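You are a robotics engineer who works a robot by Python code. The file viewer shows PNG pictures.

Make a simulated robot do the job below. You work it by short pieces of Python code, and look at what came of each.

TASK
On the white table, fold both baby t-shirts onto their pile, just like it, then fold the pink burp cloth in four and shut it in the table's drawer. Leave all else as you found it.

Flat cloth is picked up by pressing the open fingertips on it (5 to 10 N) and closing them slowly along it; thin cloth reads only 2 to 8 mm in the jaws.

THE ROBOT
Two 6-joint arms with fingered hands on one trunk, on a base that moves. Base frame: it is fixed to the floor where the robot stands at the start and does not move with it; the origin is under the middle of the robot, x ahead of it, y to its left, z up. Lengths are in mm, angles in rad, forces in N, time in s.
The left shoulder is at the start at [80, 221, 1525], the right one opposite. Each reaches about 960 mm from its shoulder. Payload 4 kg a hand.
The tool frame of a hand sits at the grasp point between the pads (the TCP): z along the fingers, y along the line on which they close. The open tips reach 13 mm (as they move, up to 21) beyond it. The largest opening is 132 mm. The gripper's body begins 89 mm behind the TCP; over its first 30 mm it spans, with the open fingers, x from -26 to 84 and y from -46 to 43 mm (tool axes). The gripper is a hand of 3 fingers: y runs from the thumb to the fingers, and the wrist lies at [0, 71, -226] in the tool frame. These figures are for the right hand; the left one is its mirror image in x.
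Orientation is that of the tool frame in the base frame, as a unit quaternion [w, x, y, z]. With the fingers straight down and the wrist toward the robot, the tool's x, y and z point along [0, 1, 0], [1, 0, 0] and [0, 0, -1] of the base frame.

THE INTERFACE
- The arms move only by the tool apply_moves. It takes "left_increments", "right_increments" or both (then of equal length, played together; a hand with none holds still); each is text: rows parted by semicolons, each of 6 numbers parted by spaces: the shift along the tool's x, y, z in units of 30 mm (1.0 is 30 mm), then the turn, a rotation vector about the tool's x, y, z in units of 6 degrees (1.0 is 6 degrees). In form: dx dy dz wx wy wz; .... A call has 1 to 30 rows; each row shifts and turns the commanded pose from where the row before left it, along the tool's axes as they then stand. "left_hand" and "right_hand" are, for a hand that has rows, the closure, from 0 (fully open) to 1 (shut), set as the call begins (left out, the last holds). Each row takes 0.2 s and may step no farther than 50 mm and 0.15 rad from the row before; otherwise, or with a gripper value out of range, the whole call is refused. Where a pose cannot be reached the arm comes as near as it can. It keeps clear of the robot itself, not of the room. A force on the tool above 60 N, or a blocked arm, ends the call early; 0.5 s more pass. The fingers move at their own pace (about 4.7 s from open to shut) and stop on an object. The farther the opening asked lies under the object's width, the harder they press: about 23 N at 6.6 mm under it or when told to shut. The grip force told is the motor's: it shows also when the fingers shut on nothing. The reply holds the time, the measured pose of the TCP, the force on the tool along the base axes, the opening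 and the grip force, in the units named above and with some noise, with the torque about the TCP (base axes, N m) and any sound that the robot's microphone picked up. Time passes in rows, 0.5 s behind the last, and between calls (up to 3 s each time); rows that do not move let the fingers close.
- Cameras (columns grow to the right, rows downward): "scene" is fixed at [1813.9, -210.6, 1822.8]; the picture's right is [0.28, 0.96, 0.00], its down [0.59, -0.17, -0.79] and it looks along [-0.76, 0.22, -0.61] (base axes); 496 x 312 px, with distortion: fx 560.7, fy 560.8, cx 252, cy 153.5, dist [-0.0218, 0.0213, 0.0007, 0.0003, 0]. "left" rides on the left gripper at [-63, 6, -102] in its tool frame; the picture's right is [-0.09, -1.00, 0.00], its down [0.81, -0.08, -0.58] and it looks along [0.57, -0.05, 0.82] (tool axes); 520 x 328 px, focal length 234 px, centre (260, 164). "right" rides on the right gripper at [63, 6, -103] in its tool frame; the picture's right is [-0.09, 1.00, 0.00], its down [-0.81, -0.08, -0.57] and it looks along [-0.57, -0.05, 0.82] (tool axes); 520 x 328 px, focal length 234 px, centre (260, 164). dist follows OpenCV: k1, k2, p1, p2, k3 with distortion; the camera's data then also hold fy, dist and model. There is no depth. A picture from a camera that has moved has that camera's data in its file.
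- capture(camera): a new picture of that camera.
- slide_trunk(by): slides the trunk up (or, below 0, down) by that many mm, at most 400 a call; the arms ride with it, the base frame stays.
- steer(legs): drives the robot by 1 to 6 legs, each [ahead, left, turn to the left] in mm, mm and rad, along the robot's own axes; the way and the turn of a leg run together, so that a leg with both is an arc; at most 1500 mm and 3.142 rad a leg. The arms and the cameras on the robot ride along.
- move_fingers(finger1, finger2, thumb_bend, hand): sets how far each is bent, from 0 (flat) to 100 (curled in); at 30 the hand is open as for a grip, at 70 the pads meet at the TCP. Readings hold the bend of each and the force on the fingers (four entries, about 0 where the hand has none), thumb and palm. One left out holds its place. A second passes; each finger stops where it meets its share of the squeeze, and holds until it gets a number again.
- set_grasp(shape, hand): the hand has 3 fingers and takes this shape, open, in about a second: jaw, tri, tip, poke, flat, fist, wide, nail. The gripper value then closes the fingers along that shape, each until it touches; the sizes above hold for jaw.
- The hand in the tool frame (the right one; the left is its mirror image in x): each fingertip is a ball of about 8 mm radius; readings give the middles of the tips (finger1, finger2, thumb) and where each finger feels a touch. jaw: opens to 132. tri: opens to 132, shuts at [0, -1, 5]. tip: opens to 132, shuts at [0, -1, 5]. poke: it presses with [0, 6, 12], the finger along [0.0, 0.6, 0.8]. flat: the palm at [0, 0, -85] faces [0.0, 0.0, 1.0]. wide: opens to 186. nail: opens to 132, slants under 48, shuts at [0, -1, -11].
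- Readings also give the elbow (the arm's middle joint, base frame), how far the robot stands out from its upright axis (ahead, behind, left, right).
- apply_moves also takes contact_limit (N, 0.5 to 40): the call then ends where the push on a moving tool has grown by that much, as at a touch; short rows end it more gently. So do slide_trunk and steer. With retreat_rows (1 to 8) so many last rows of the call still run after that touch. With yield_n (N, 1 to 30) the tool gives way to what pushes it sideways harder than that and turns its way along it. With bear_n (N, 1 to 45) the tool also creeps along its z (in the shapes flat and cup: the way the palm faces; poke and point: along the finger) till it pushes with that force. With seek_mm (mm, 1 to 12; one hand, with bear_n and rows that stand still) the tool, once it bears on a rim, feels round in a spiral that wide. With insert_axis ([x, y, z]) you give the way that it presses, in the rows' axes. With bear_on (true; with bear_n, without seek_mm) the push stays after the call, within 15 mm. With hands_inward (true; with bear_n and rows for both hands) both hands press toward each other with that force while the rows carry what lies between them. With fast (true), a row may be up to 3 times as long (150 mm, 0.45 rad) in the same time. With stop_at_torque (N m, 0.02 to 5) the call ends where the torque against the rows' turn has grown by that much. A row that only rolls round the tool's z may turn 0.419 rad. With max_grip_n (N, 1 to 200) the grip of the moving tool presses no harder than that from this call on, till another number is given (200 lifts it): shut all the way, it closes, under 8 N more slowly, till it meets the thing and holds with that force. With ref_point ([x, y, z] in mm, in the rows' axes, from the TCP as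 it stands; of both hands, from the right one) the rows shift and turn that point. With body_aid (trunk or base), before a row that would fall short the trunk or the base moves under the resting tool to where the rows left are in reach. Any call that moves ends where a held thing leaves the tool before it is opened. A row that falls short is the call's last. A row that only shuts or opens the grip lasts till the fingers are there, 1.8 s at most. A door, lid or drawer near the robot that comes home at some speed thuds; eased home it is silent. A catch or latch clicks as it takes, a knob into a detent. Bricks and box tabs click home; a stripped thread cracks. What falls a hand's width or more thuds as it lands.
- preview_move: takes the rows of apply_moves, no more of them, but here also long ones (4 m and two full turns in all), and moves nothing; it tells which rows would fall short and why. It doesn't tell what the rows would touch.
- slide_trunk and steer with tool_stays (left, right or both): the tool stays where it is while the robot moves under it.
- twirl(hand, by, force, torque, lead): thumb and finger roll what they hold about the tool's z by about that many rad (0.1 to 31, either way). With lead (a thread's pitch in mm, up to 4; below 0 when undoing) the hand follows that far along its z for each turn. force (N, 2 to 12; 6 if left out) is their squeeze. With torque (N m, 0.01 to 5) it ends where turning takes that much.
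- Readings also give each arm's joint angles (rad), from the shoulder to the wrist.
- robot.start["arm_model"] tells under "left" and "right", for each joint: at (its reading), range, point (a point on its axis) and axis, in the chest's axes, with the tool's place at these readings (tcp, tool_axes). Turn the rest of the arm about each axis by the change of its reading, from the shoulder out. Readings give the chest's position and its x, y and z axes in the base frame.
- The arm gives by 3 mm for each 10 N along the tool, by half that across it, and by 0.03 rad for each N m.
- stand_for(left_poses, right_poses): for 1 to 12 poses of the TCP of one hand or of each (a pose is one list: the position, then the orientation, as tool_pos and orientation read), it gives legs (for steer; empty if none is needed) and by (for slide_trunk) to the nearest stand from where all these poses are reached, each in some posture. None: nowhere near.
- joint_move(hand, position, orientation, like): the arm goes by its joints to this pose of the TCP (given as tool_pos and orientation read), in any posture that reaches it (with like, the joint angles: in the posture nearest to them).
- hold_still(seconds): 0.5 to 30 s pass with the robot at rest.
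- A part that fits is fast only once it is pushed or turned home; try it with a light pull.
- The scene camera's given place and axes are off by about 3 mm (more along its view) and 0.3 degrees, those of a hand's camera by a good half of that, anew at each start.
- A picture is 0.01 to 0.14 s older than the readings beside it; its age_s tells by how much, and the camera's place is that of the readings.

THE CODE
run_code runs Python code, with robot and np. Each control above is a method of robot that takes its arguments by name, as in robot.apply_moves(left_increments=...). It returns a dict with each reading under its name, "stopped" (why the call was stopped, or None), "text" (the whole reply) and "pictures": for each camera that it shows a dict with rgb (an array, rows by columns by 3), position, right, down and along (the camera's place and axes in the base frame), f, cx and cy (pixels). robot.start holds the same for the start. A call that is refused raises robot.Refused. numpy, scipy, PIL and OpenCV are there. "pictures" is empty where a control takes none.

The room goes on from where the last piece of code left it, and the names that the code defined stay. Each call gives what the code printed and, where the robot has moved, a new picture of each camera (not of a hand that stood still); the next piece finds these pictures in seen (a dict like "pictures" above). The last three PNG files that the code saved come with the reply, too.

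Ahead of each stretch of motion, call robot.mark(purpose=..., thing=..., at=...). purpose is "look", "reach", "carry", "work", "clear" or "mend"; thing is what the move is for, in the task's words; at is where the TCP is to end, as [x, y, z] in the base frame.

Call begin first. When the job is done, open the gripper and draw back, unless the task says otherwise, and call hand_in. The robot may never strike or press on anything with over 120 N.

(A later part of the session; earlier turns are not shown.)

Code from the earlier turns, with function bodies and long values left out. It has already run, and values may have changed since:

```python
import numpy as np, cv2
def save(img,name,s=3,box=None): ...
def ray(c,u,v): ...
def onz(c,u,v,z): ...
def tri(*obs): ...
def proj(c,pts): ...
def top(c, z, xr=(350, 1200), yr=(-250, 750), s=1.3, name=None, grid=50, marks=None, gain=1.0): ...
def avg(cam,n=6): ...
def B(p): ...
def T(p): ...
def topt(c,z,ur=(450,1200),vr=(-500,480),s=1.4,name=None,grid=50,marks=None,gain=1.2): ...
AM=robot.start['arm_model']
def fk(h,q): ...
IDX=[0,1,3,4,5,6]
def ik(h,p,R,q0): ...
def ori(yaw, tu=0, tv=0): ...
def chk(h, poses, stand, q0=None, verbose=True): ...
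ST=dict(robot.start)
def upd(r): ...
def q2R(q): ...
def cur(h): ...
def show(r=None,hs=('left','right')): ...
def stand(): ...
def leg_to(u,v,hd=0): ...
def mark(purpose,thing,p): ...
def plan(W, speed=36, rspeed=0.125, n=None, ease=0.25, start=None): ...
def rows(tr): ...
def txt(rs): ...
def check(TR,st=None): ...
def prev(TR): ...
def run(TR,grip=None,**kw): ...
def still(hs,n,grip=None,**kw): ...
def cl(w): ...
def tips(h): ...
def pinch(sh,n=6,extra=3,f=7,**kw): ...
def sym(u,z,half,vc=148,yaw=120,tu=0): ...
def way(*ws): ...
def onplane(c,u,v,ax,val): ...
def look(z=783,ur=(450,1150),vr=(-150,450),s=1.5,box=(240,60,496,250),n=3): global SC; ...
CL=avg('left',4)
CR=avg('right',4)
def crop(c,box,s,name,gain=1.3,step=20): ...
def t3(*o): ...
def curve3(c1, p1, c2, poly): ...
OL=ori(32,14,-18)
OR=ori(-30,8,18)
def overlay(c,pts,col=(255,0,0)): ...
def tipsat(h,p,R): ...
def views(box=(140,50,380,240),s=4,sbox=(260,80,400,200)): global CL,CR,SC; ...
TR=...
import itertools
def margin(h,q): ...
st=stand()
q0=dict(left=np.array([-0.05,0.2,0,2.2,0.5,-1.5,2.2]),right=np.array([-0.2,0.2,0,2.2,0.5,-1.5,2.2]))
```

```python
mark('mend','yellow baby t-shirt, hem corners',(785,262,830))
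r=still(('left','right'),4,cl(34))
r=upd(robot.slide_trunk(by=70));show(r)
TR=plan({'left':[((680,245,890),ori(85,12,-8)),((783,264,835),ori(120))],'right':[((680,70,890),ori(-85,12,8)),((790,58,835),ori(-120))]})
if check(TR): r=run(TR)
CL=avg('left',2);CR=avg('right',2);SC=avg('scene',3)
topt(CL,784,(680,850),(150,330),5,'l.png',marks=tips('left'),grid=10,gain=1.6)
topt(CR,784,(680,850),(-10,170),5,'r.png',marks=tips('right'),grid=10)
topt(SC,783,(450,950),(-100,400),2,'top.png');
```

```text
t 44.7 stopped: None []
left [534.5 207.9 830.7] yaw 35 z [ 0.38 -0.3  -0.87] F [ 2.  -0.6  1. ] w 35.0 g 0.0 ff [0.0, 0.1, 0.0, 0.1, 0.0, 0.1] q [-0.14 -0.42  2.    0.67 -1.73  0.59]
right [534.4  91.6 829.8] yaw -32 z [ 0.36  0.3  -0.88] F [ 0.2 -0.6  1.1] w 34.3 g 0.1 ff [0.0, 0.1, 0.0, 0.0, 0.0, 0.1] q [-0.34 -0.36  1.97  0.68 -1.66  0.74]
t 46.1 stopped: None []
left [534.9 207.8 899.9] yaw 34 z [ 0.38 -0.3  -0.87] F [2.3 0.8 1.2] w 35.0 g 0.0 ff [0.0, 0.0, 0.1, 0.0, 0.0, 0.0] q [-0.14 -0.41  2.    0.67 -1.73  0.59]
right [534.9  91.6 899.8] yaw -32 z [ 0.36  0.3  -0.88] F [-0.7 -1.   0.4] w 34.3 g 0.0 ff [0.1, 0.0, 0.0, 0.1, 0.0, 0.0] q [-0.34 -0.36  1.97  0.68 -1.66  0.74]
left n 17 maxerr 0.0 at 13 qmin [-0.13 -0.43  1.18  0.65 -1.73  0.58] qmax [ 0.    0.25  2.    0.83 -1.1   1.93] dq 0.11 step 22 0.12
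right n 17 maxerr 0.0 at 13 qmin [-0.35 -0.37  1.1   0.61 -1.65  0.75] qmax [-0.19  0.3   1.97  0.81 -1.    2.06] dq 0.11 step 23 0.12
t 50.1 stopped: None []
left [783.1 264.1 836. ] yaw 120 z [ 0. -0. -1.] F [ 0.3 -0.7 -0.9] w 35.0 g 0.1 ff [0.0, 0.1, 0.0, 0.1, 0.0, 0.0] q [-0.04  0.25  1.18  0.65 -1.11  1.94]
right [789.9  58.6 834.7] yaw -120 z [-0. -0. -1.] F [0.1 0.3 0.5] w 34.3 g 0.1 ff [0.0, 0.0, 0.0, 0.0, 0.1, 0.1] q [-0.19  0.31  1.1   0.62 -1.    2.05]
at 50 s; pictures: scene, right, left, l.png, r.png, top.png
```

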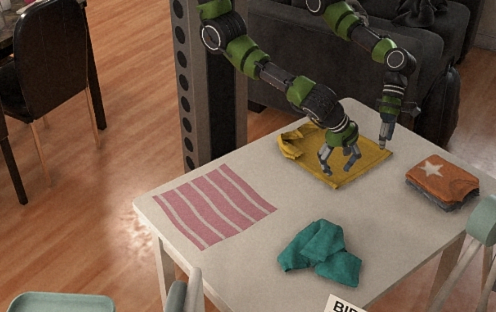

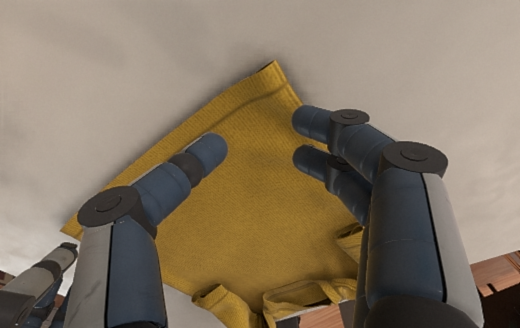

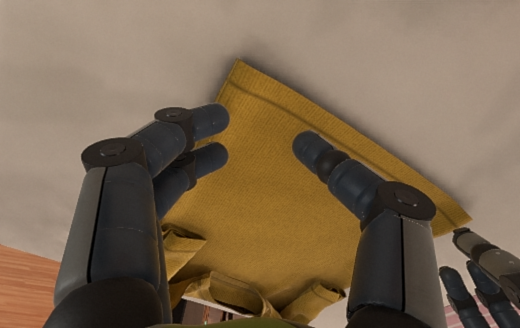

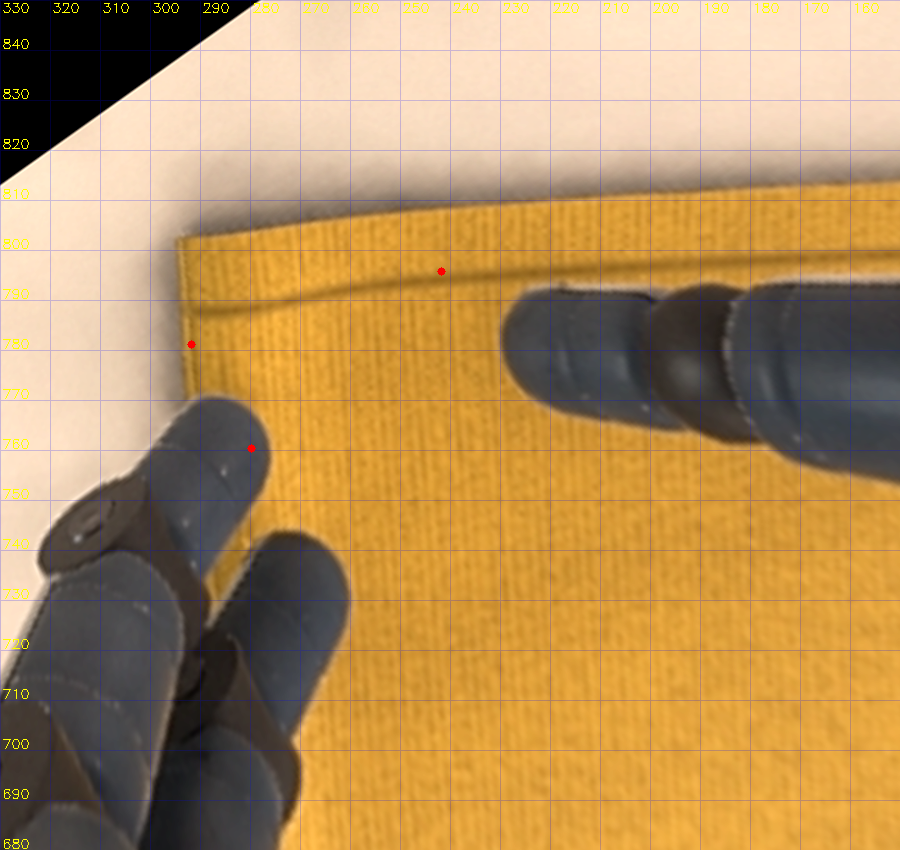

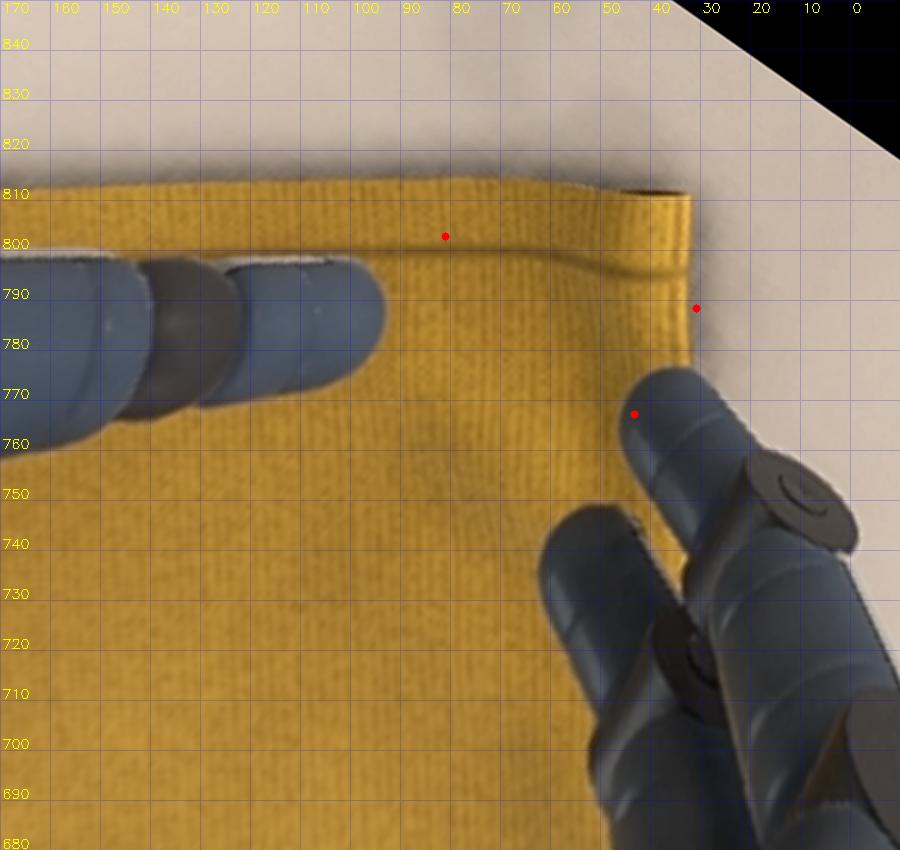

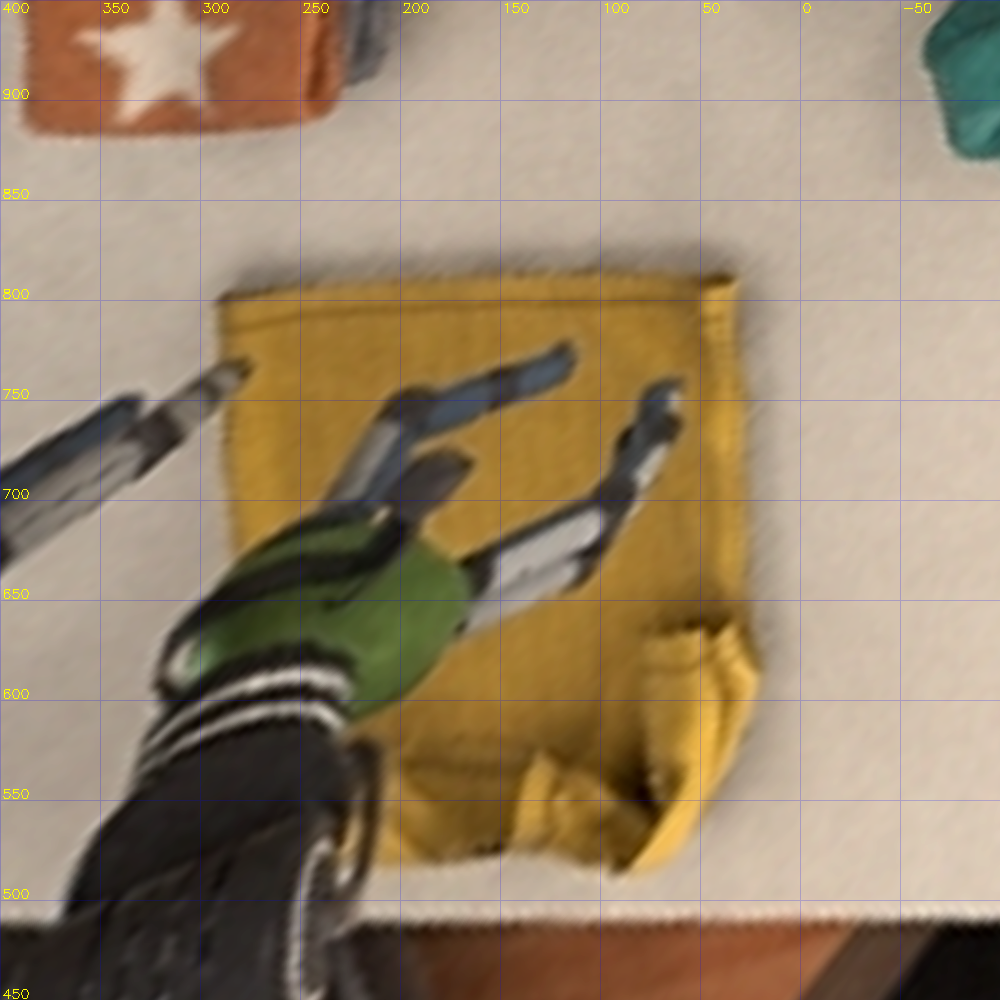

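```python
TR=plan({'left':[((786,264,800),ori(120))],'right':[((793,58,800),ori(-120))]},n=3)
r=run(TR)
r=still(('left','right'),4,bear_n=7)
r=pinch({'left':(0,-14,0),'right':(0,14,0)})
print(ST['left_fingertips'],ST['right_fingertips'])
views()
```

```text
t 51.3 stopped: None []
left [786.  263.7 800.1] yaw 120 z [ 0. -0. -1.] F [ 0.4 -0.9 -0.7] w 35.0 g 0.0 ff [0.1, 0.1, 0.0, 0.0, 0.1, 0.0] q [-0.04  0.3   1.01  0.7  -1.    1.84]
right [792.8  58.  800.1] yaw -120 z [-0.01  0.   -1.  ] F [-0.1  0.1  0.4] w 34.3 g 0.0 ff [0.0, 0.0, 0.0, 0.1, 0.0, 0.0] q [-0.19  0.36  0.92  0.67 -0.9   1.96]
t 52.9 stopped: None []
left [786.6 263.1 796.1] yaw 120 z [ 0.   -0.01 -1.  ] F [-1.2 -0.2  8.6] w 33.6 g 0.1 ff [0.1, 0.0, 0.1, 0.1, 0.0, 0.1] q [-0.04  0.31  0.97  0.71 -0.99  1.82]
right [793.2  58.2 795.8] yaw -120 z [-0.  0. -1.] F [-1.6  0.1  9.3] w 33.2 g 0.1 ff [0.0, 0.0, 0.0, 0.1, 0.1, 0.0] q [-0.19  0.38  0.87  0.69 -0.88  1.93]
t 55.1 stopped: None []
left [787.1 249.9 795.9] yaw 120 z [ 0.01 -0.   -1.  ] F [ 0.7 -0.8  5. ] w 0.0 g 23.1 ff [0.0, 0.1, 0.0, 0.0, 0.0, 0.1] q [-0.07  0.31  0.98  0.7  -0.97  1.85]
right [794.2  72.5 796. ] yaw -120 z [ 0.    0.01 -1.  ] F [0.8 0.  4.7] w 0.0 g 22.9 ff [0.1, 0.0, 0.0, 0.0, 0.0, 0.0] q [-0.22  0.38  0.87  0.68 -0.86  1.95]
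[[-12.3, 6.7, 6.0], [12.5, 5.5, 4.3], [0.2, -6.5, 2.7]] [[11.4, 4.1, 6.2], [-12.3, 5.1, 5.1], [-0.1, -6.8, 4.8]]
at 55 s; pictures: scene, right, left, l.png, r.png, s.png
```

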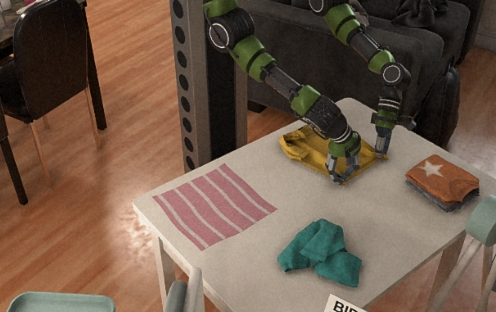

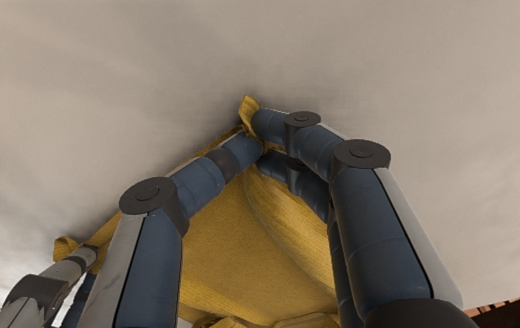

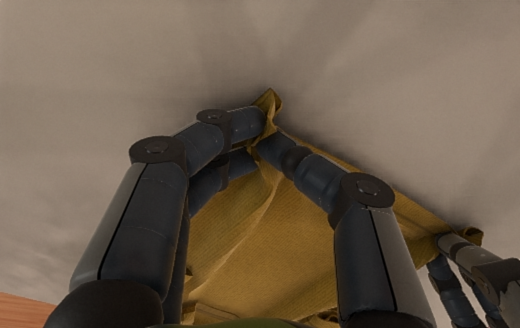

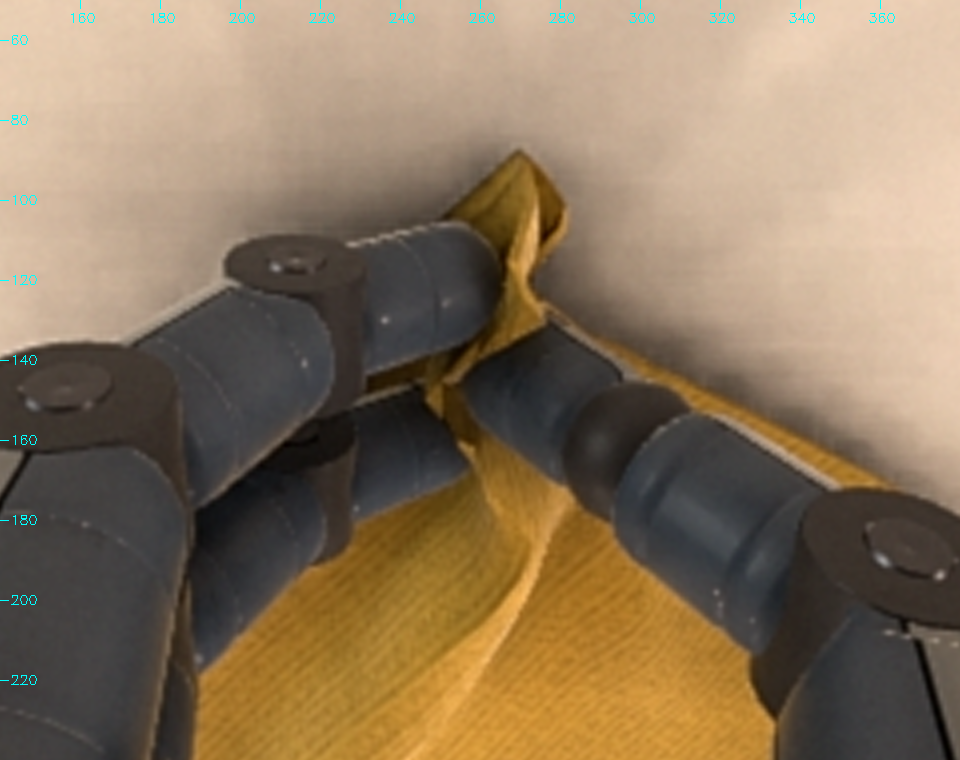

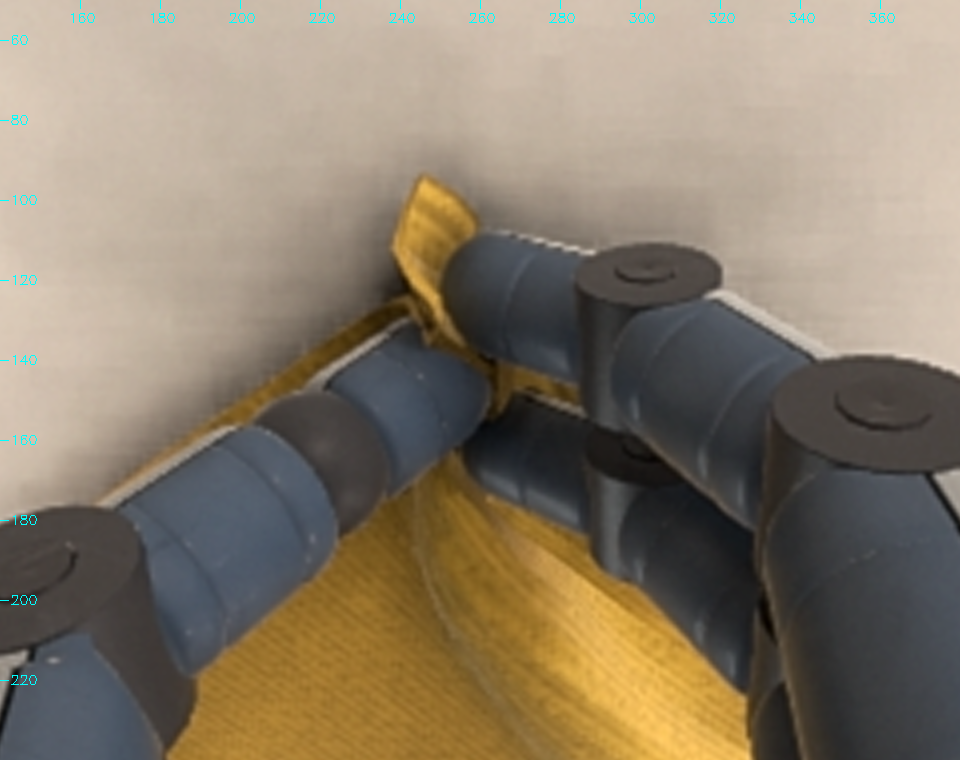

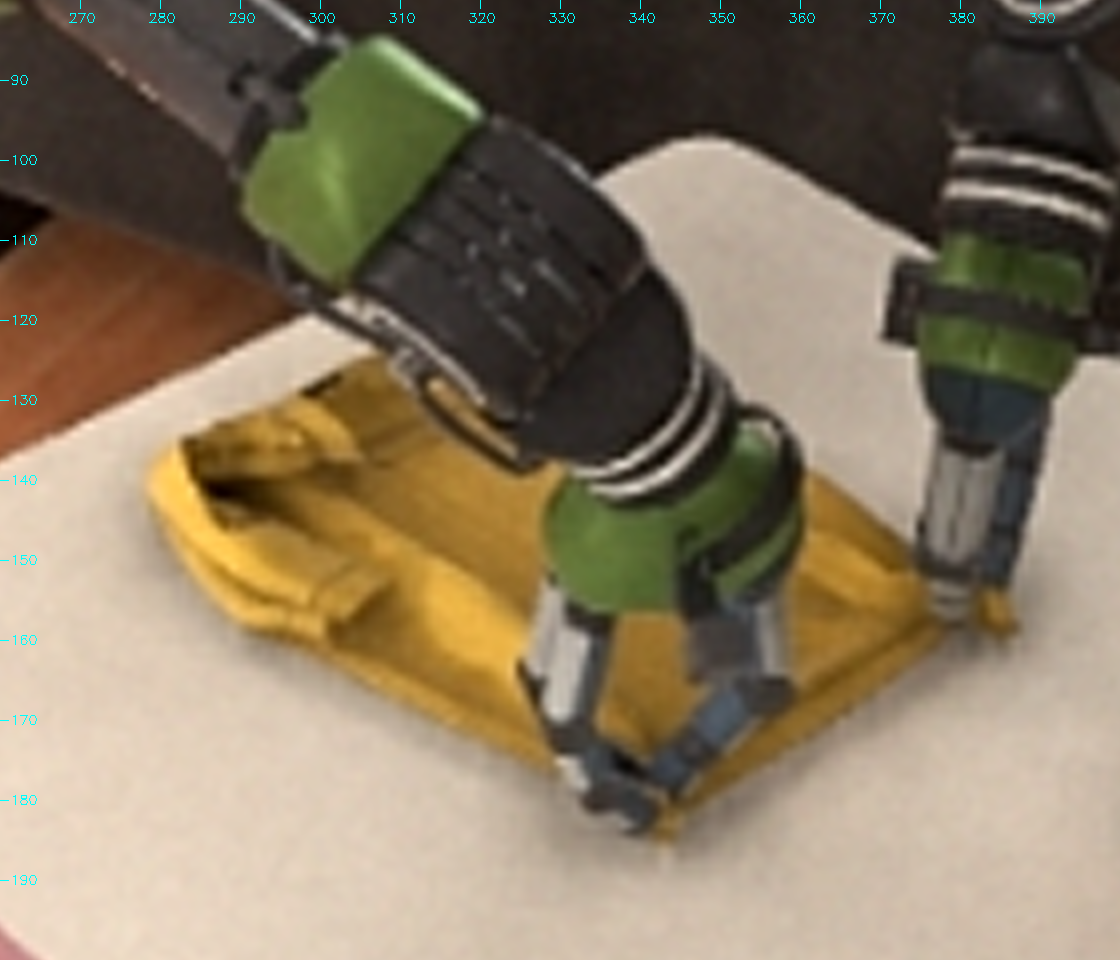

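```python
def sym(u,z,half,vc=150,yaw=120,tu=0,ln=0): return {'left':((u,vc+half,z),ori(yaw,tu,-ln)),'right':((u,vc-half,z),ori(-yaw,tu,ln))}
TR=plan(way(sym(780,860,90,160,tu=5,ln=3),sym(725,1010,92,155,tu=22,ln=22),sym(640,1130,95,152,tu=35,ln=40),sym(555,1165,96,150,tu=40,ln=50)),speed=30)
TR2=plan(way(sym(585,1105,95,tu=36,ln=40),sym(700,985,93,tu=28,ln=22),sym(820,865,91,tu=20,ln=8),sym(875,806,90,tu=16,ln=0)),speed=26,start={h:t[-1] for h,t in TR.items()})
ok=check(TR);check(TR2)
if ok:
    mark('mend','yellow baby t-shirt: hang it so collar and sleeves fall out',(555,246,1165))
    r=run(TR)
    views(box=(60,40,460,328),s=3,sbox=(240,0,420,190))
```

```text
left n 20 maxerr 0.0 at 9 qmin [-0.07 -0.61  0.98  0.7  -1.55  1.63] qmax [ 0.6   0.3   2.37  1.81 -0.97  1.92] dq 0.12 step 30 0.08
right n 20 maxerr 0.0 at 6 qmin [-0.22 -0.68  0.87  0.64 -1.25  1.52] qmax [ 0.28  0.37  2.41  1.77 -0.85  2.06] dq 0.14 step 30 0.08
left n 23 maxerr 0.0 at 21 qmin [-0.09 -0.61  0.75  0.91 -1.55  1.5 ] qmax [ 0.6   0.43  2.37  1.81 -0.69  1.64] dq 0.12 step 26 0.05
right n 23 maxerr 0.0 at 17 qmin [-0.19 -0.68  0.69  0.87 -1.25  1.52] qmax [ 0.28  0.47  2.41  1.77 -0.6   1.74] dq 0.13 step 26 0.05
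t 59.0 stopped: None ["left hand out of reach, approached as far as the arm can: row 16 (row 16: the arm would meet the robot's body; short by 15.0 mm and 0.035 rad)"]
left [ 630.5  246.4 1135.4] yaw 113 z [ 0.53 -0.61 -0.58] F [3.8 2.  1.8] w 0.0 g 23.2 ff [0.1, 0.0, 0.1, 0.0, 0.0, 0.0] q [ 0.35 -0.4   2.29  1.56 -1.32  1.73]
right [ 615.5   57.  1142.4] yaw -113 z [ 0.54  0.63 -0.55] F [-0.3 -3.2  1.9] w 0.0 g 22.9 ff [0.1, 0.1, 0.0, 0.1, 0.1, 0.0] q [ 0.14 -0.48  2.34  1.54 -1.11  1.69]
at 60 s; pictures: scene, right, left, l.png, r.png, s.png
```

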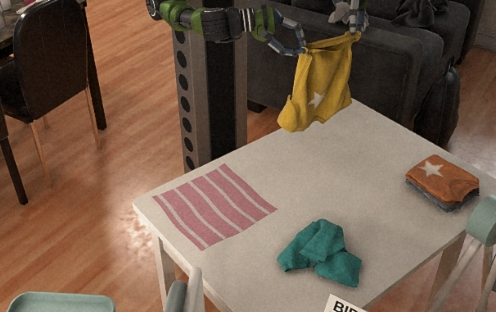

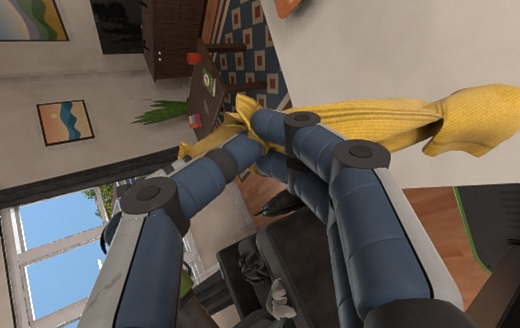

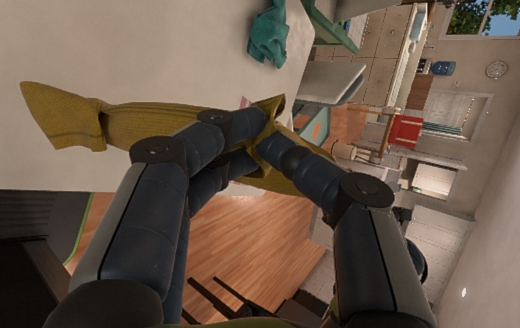

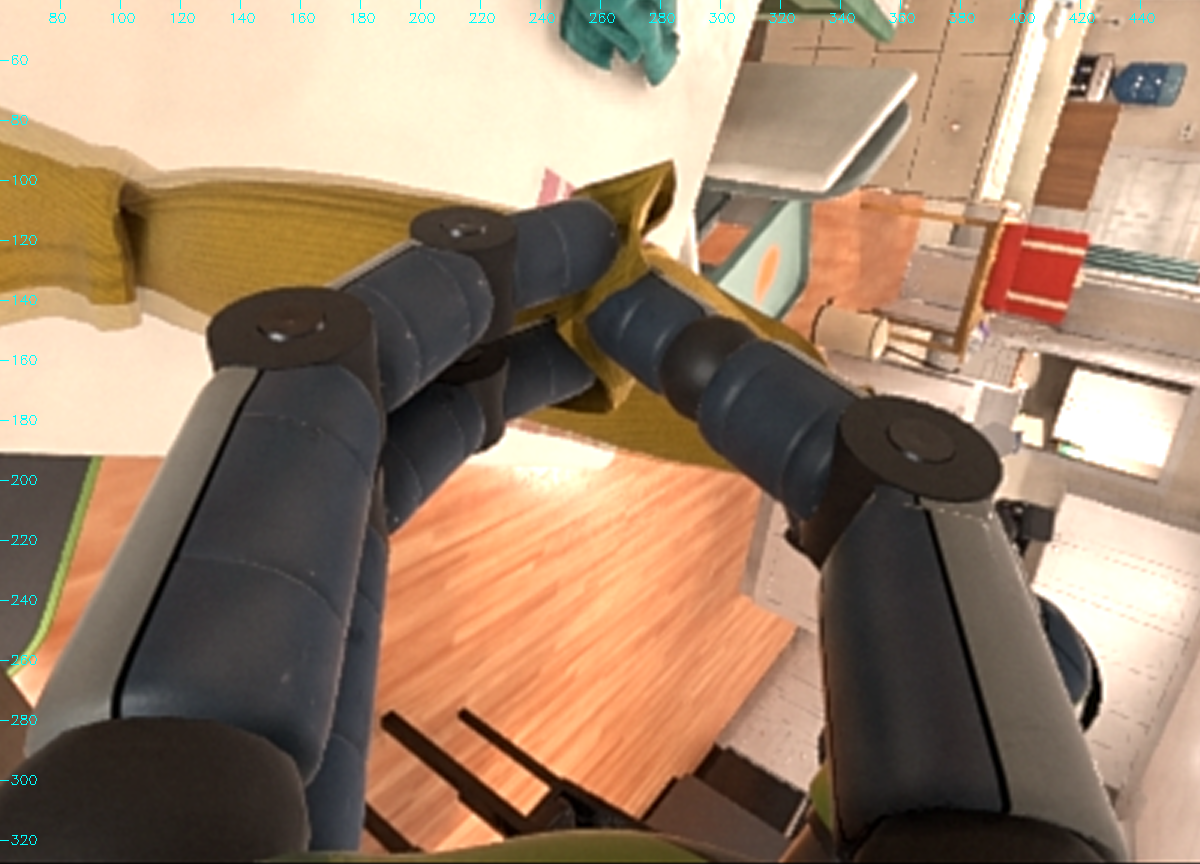

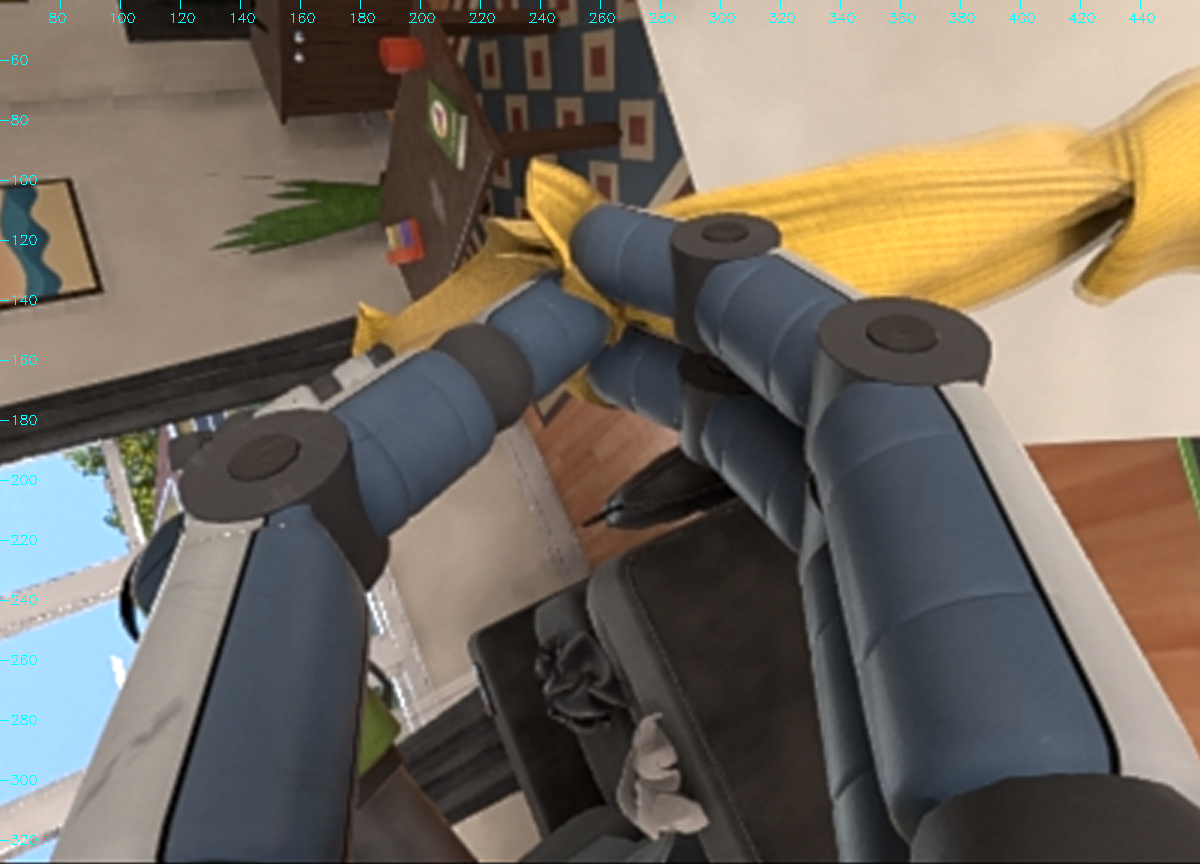

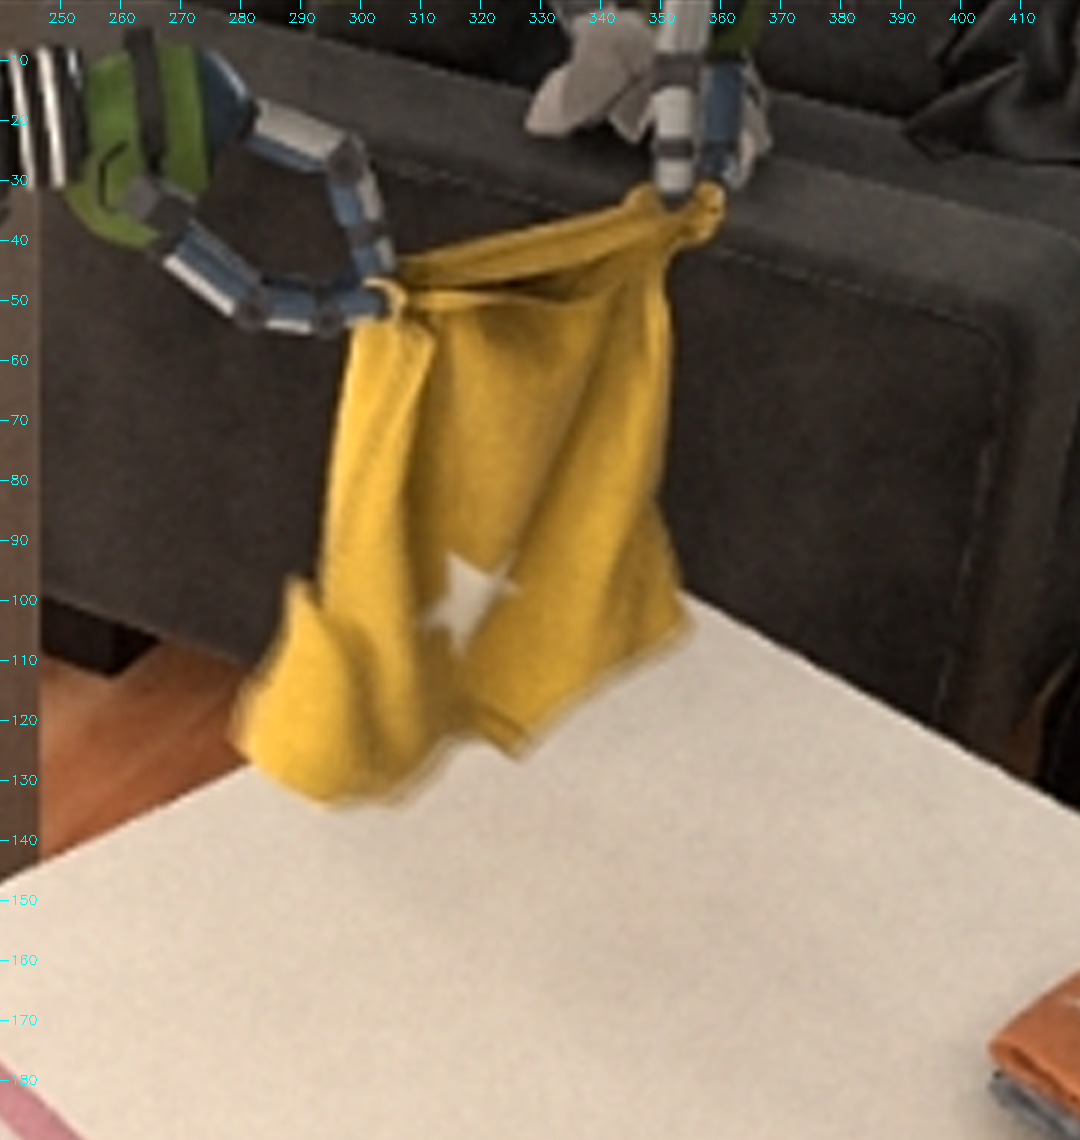

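```python
print(ST['left_elbow'],T(ST['left_elbow']),T(ST['right_elbow']))
for px in [(326,126),(306,133),(279,121),(355,105)]: print(px,[onplane(SC,*px,2,z) for z in (790,810,830,880)])
for tu,ln,u in ((15,55,555),(5,58,550),(20,50,570)):
    TR=plan(way(sym(u,1150,96,150,tu=tu,ln=ln)),speed=22)
    print(tu,ln,u);check(TR);prev(TR)
```

```text
[46.0, 353.0, 1140.0] [ 177.58571012  308.52603709 1140.        ] [ 140.77391075  -75.62873827 1151.        ]
(326, 126) [array([581., 224., 790.]), array([600., 202., 810.]), array([620., 181., 830.]), array([669., 127., 880.])]
(306, 133) [array([569., 147., 790.]), array([589., 127., 810.]), array([609., 107., 830.]), array([659.,  57., 880.])]
(279, 121) [array([465., 124., 790.]), array([487., 104., 810.]), array([508.,  85., 830.]), array([563.,  36., 880.])]
(355, 105) [array([552., 389., 790.]), array([573., 365., 810.]), array([593., 340., 830.]), array([643., 278., 880.])]
15 55 555
left n 5 maxerr 0.0 at 4 qmin [ 0.37 -0.41  2.29  1.56 -1.64  1.72] qmax [ 0.54 -0.4   2.3   1.7  -1.34  2.13] dq 0.10 step 19 0.10
right n 5 maxerr 0.0 at 1 qmin [ 0.13 -0.5   2.34  1.54 -1.43  1.68] qmax [ 0.31 -0.47  2.35  1.63 -1.1   2.08] dq 0.10 step 15 0.10
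right hand would fall short: row 4, 5 (row 4: the arm would meet the robot's body; short by 13.0 mm and 0.087 rad; the last pose is in reach with the trunk moved by -100.0 mm; with body_aid the robot looks for a place from which the rows are in reach)
left fingertips at the last pose, as now bent (base frame): [[426.0, 445.0, 1140.0], [410.0, 429.0, 1145.0], [423.0, 435.0, 1153.0]]
right fingertips at the last pose, as now bent (base frame): [[502.0, 264.0, 1141.0], [479.0, 264.0, 1146.0], [493.0, 268.0, 1152.0]]
5 58 550
left n 6 maxerr 0.0 at 5 qmin [ 0.37 -0.41  2.25  1.56 -1.69  1.72] qmax [ 0.52 -0.33  2.29  1.71 -1.34  2.3 ] dq 0.12 step 16 0.12
right n 6 maxerr 0.0 at 3 qmin [ 0.13 -0.5   2.29  1.54 -1.5   1.68] qmax [ 0.32 -0.39  2.35  1.64 -1.1   2.27] dq 0.13 step 13 0.12
every row is in reach
left fingertips at the last pose, as now bent (base frame): [[421.0, 442.0, 1138.0], [404.0, 427.0, 1147.0], [419.0, 433.0, 1153.0]]
right fingertips at the last pose, as now bent (base frame): [[496.0, 263.0, 1139.0], [474.0, 261.0, 1148.0], [488.0, 266.0, 1152.0]]
20 50 570
left n 4 maxerr 0.0 at 2 qmin [ 0.37 -0.41  2.29  1.56 -1.58  1.72] qmax [ 0.5  -0.41  2.34  1.64 -1.34  2.05] dq 0.10 step 19 0.09
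right n 4 maxerr 0.0 at 1 qmin [ 0.13 -0.5   2.34  1.54 -1.36  1.68] qmax [ 0.27 -0.47  2.38  1.56 -1.1   2.02] dq 0.11 step 14 0.09
every row is in reach
left fingertips at the last pose, as now bent (base frame): [[440.0, 453.0, 1141.0], [424.0, 435.0, 1144.0], [437.0, 441.0, 1153.0]]
right fingertips at the last pose, as now bent (base frame): [[517.0, 269.0, 1142.0], [493.0, 270.0, 1145.0], [507.0, 274.0, 1152.0]]
at 63 s; pictures: scene
```

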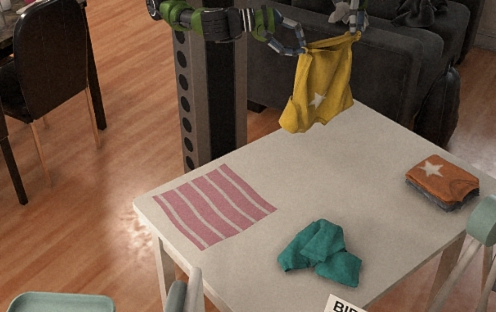

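```python
TR=plan(way(sym(548,1148,96,150,tu=5,ln=58)),speed=18)
TR={h:t+[t[-1]]*4 for h,t in TR.items()}
mark('mend','yellow baby t-shirt: lay it flat on its front',(862,240,806))
r=run(TR)
if not r['stopped']:
    TR=plan(way(sym(572,1112,96,tu=8,ln=52),sym(650,1030,95,tu=16,ln=36),sym(720,960,94,tu=20,ln=22)),speed=22)
    if check(TR): r=run(TR)
look(box=(240,30,496,220))
```

```text
t 65.0 stopped: None []
left [ 547.9  245.4 1147.7] yaw 137 z [ 0.07 -0.85 -0.53] F [2.8 1.  1.3] w 0.0 g 22.9 ff [0.1, 0.0, 0.0, 0.0, 0.0, 0.0] q [ 0.51 -0.33  2.24  1.7  -1.68  2.3 ]
right [ 548.    53.1 1147.5] yaw -136 z [ 0.07  0.85 -0.53] F [-0.6 -4.2  1.8] w 0.0 g 22.6 ff [0.0, 0.0, 0.0, 0.0, 0.0, 0.1] q [ 0.32 -0.38  2.28  1.65 -1.51  2.26]
left n 15 maxerr 0.0 at 15 qmin [ 0.11 -0.34  1.81  1.12 -1.69  1.74] qmax [ 0.52 -0.13  2.25  1.71 -1.17  2.3 ] dq 0.06 step 21 0.06
right n 15 maxerr 0.0 at 1 qmin [-0.05 -0.4   1.81  1.07 -1.51  1.83] qmax [ 0.32 -0.14  2.29  1.65 -1.03  2.26] dq 0.05 step 21 0.06
t 69.0 stopped: None []
left [720.7 243.6 960.4] yaw 118 z [ 0.34 -0.37 -0.87] F [ 0.9 -0.7  1.1] w 0.0 g 22.8 ff [0.0, 0.0, 0.0, 0.1, 0.1, 0.1] q [ 0.11 -0.13  1.8   1.13 -1.16  1.74]
right [719.4  56.7 959. ] yaw -118 z [ 0.33  0.37 -0.87] F [-1.1 -1.6  1.2] w 0.0 g 23.0 ff [0.0, 0.1, 0.0, 0.1, 0.1, 0.0] q [-0.04 -0.13  1.8   1.07 -1.03  1.82]
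at 69 s; pictures: scene, right, left, top.png, s.png
```

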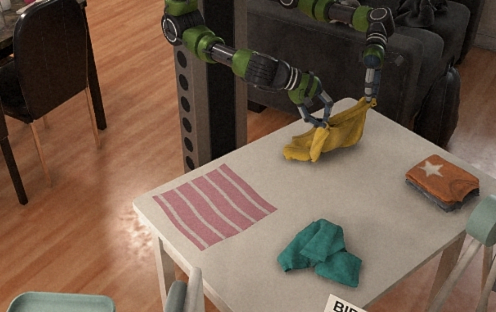

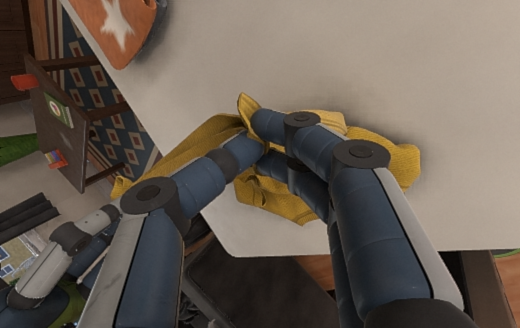

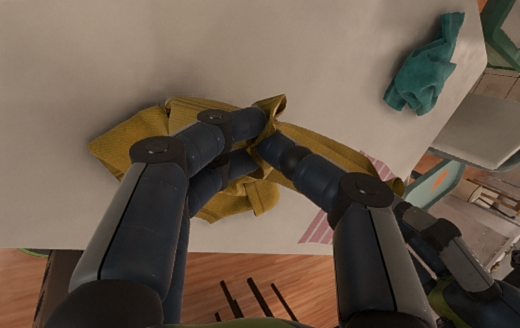

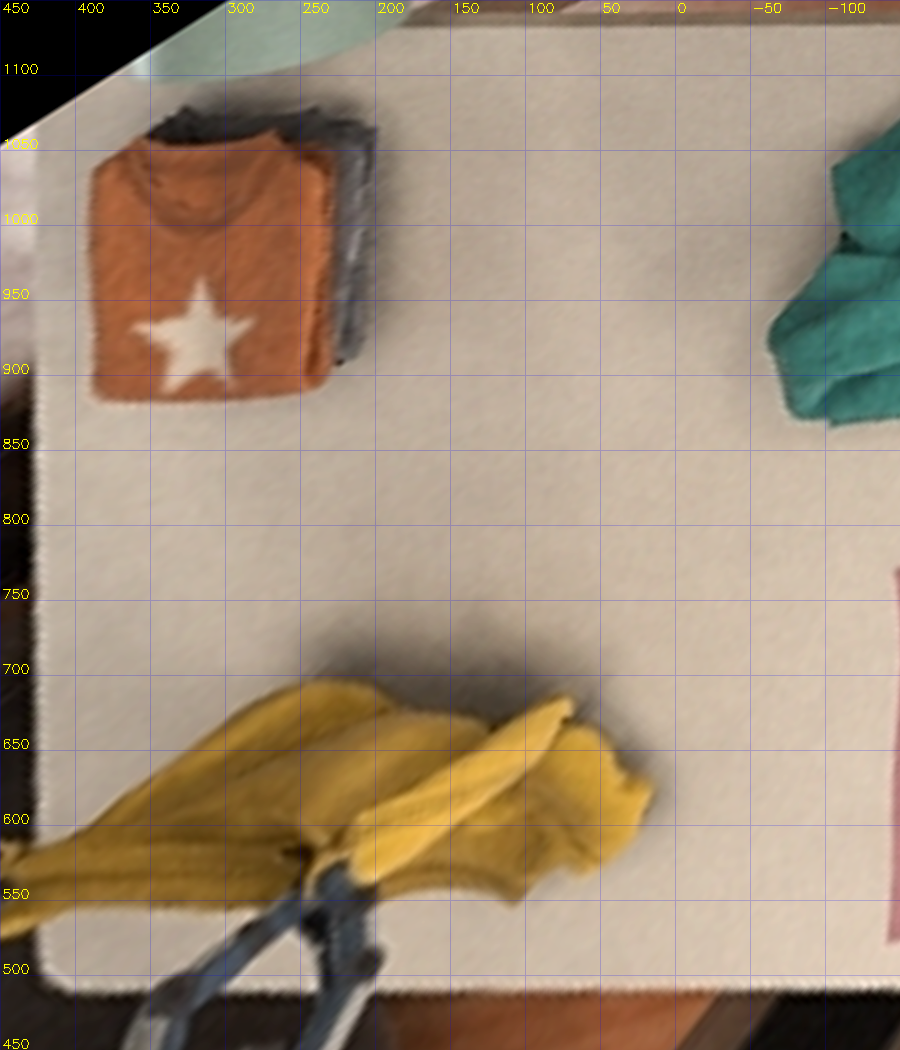

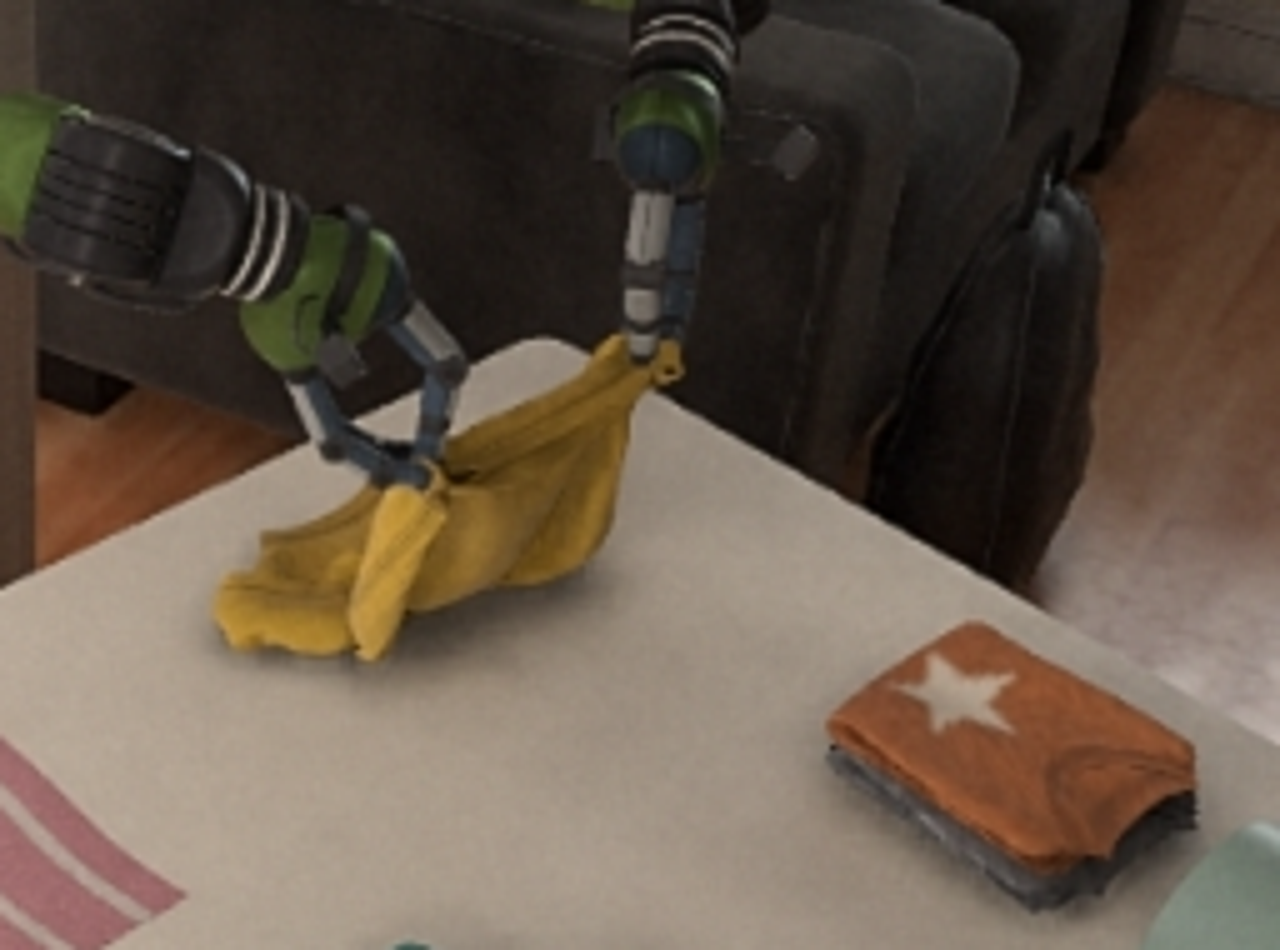

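```python
CL=avg('left',2);CR=avg('right',2);SC=avg('scene',4)
crop(CL,(70,70,410,260),4,'l.png',1.7);crop(CR,(100,70,440,260),4,'r.png',1.2);crop(SC,(270,85,390,175),11,'s.png',step=10)
```

```text
at 69 s; pictures: l.png, r.png, s.png
```

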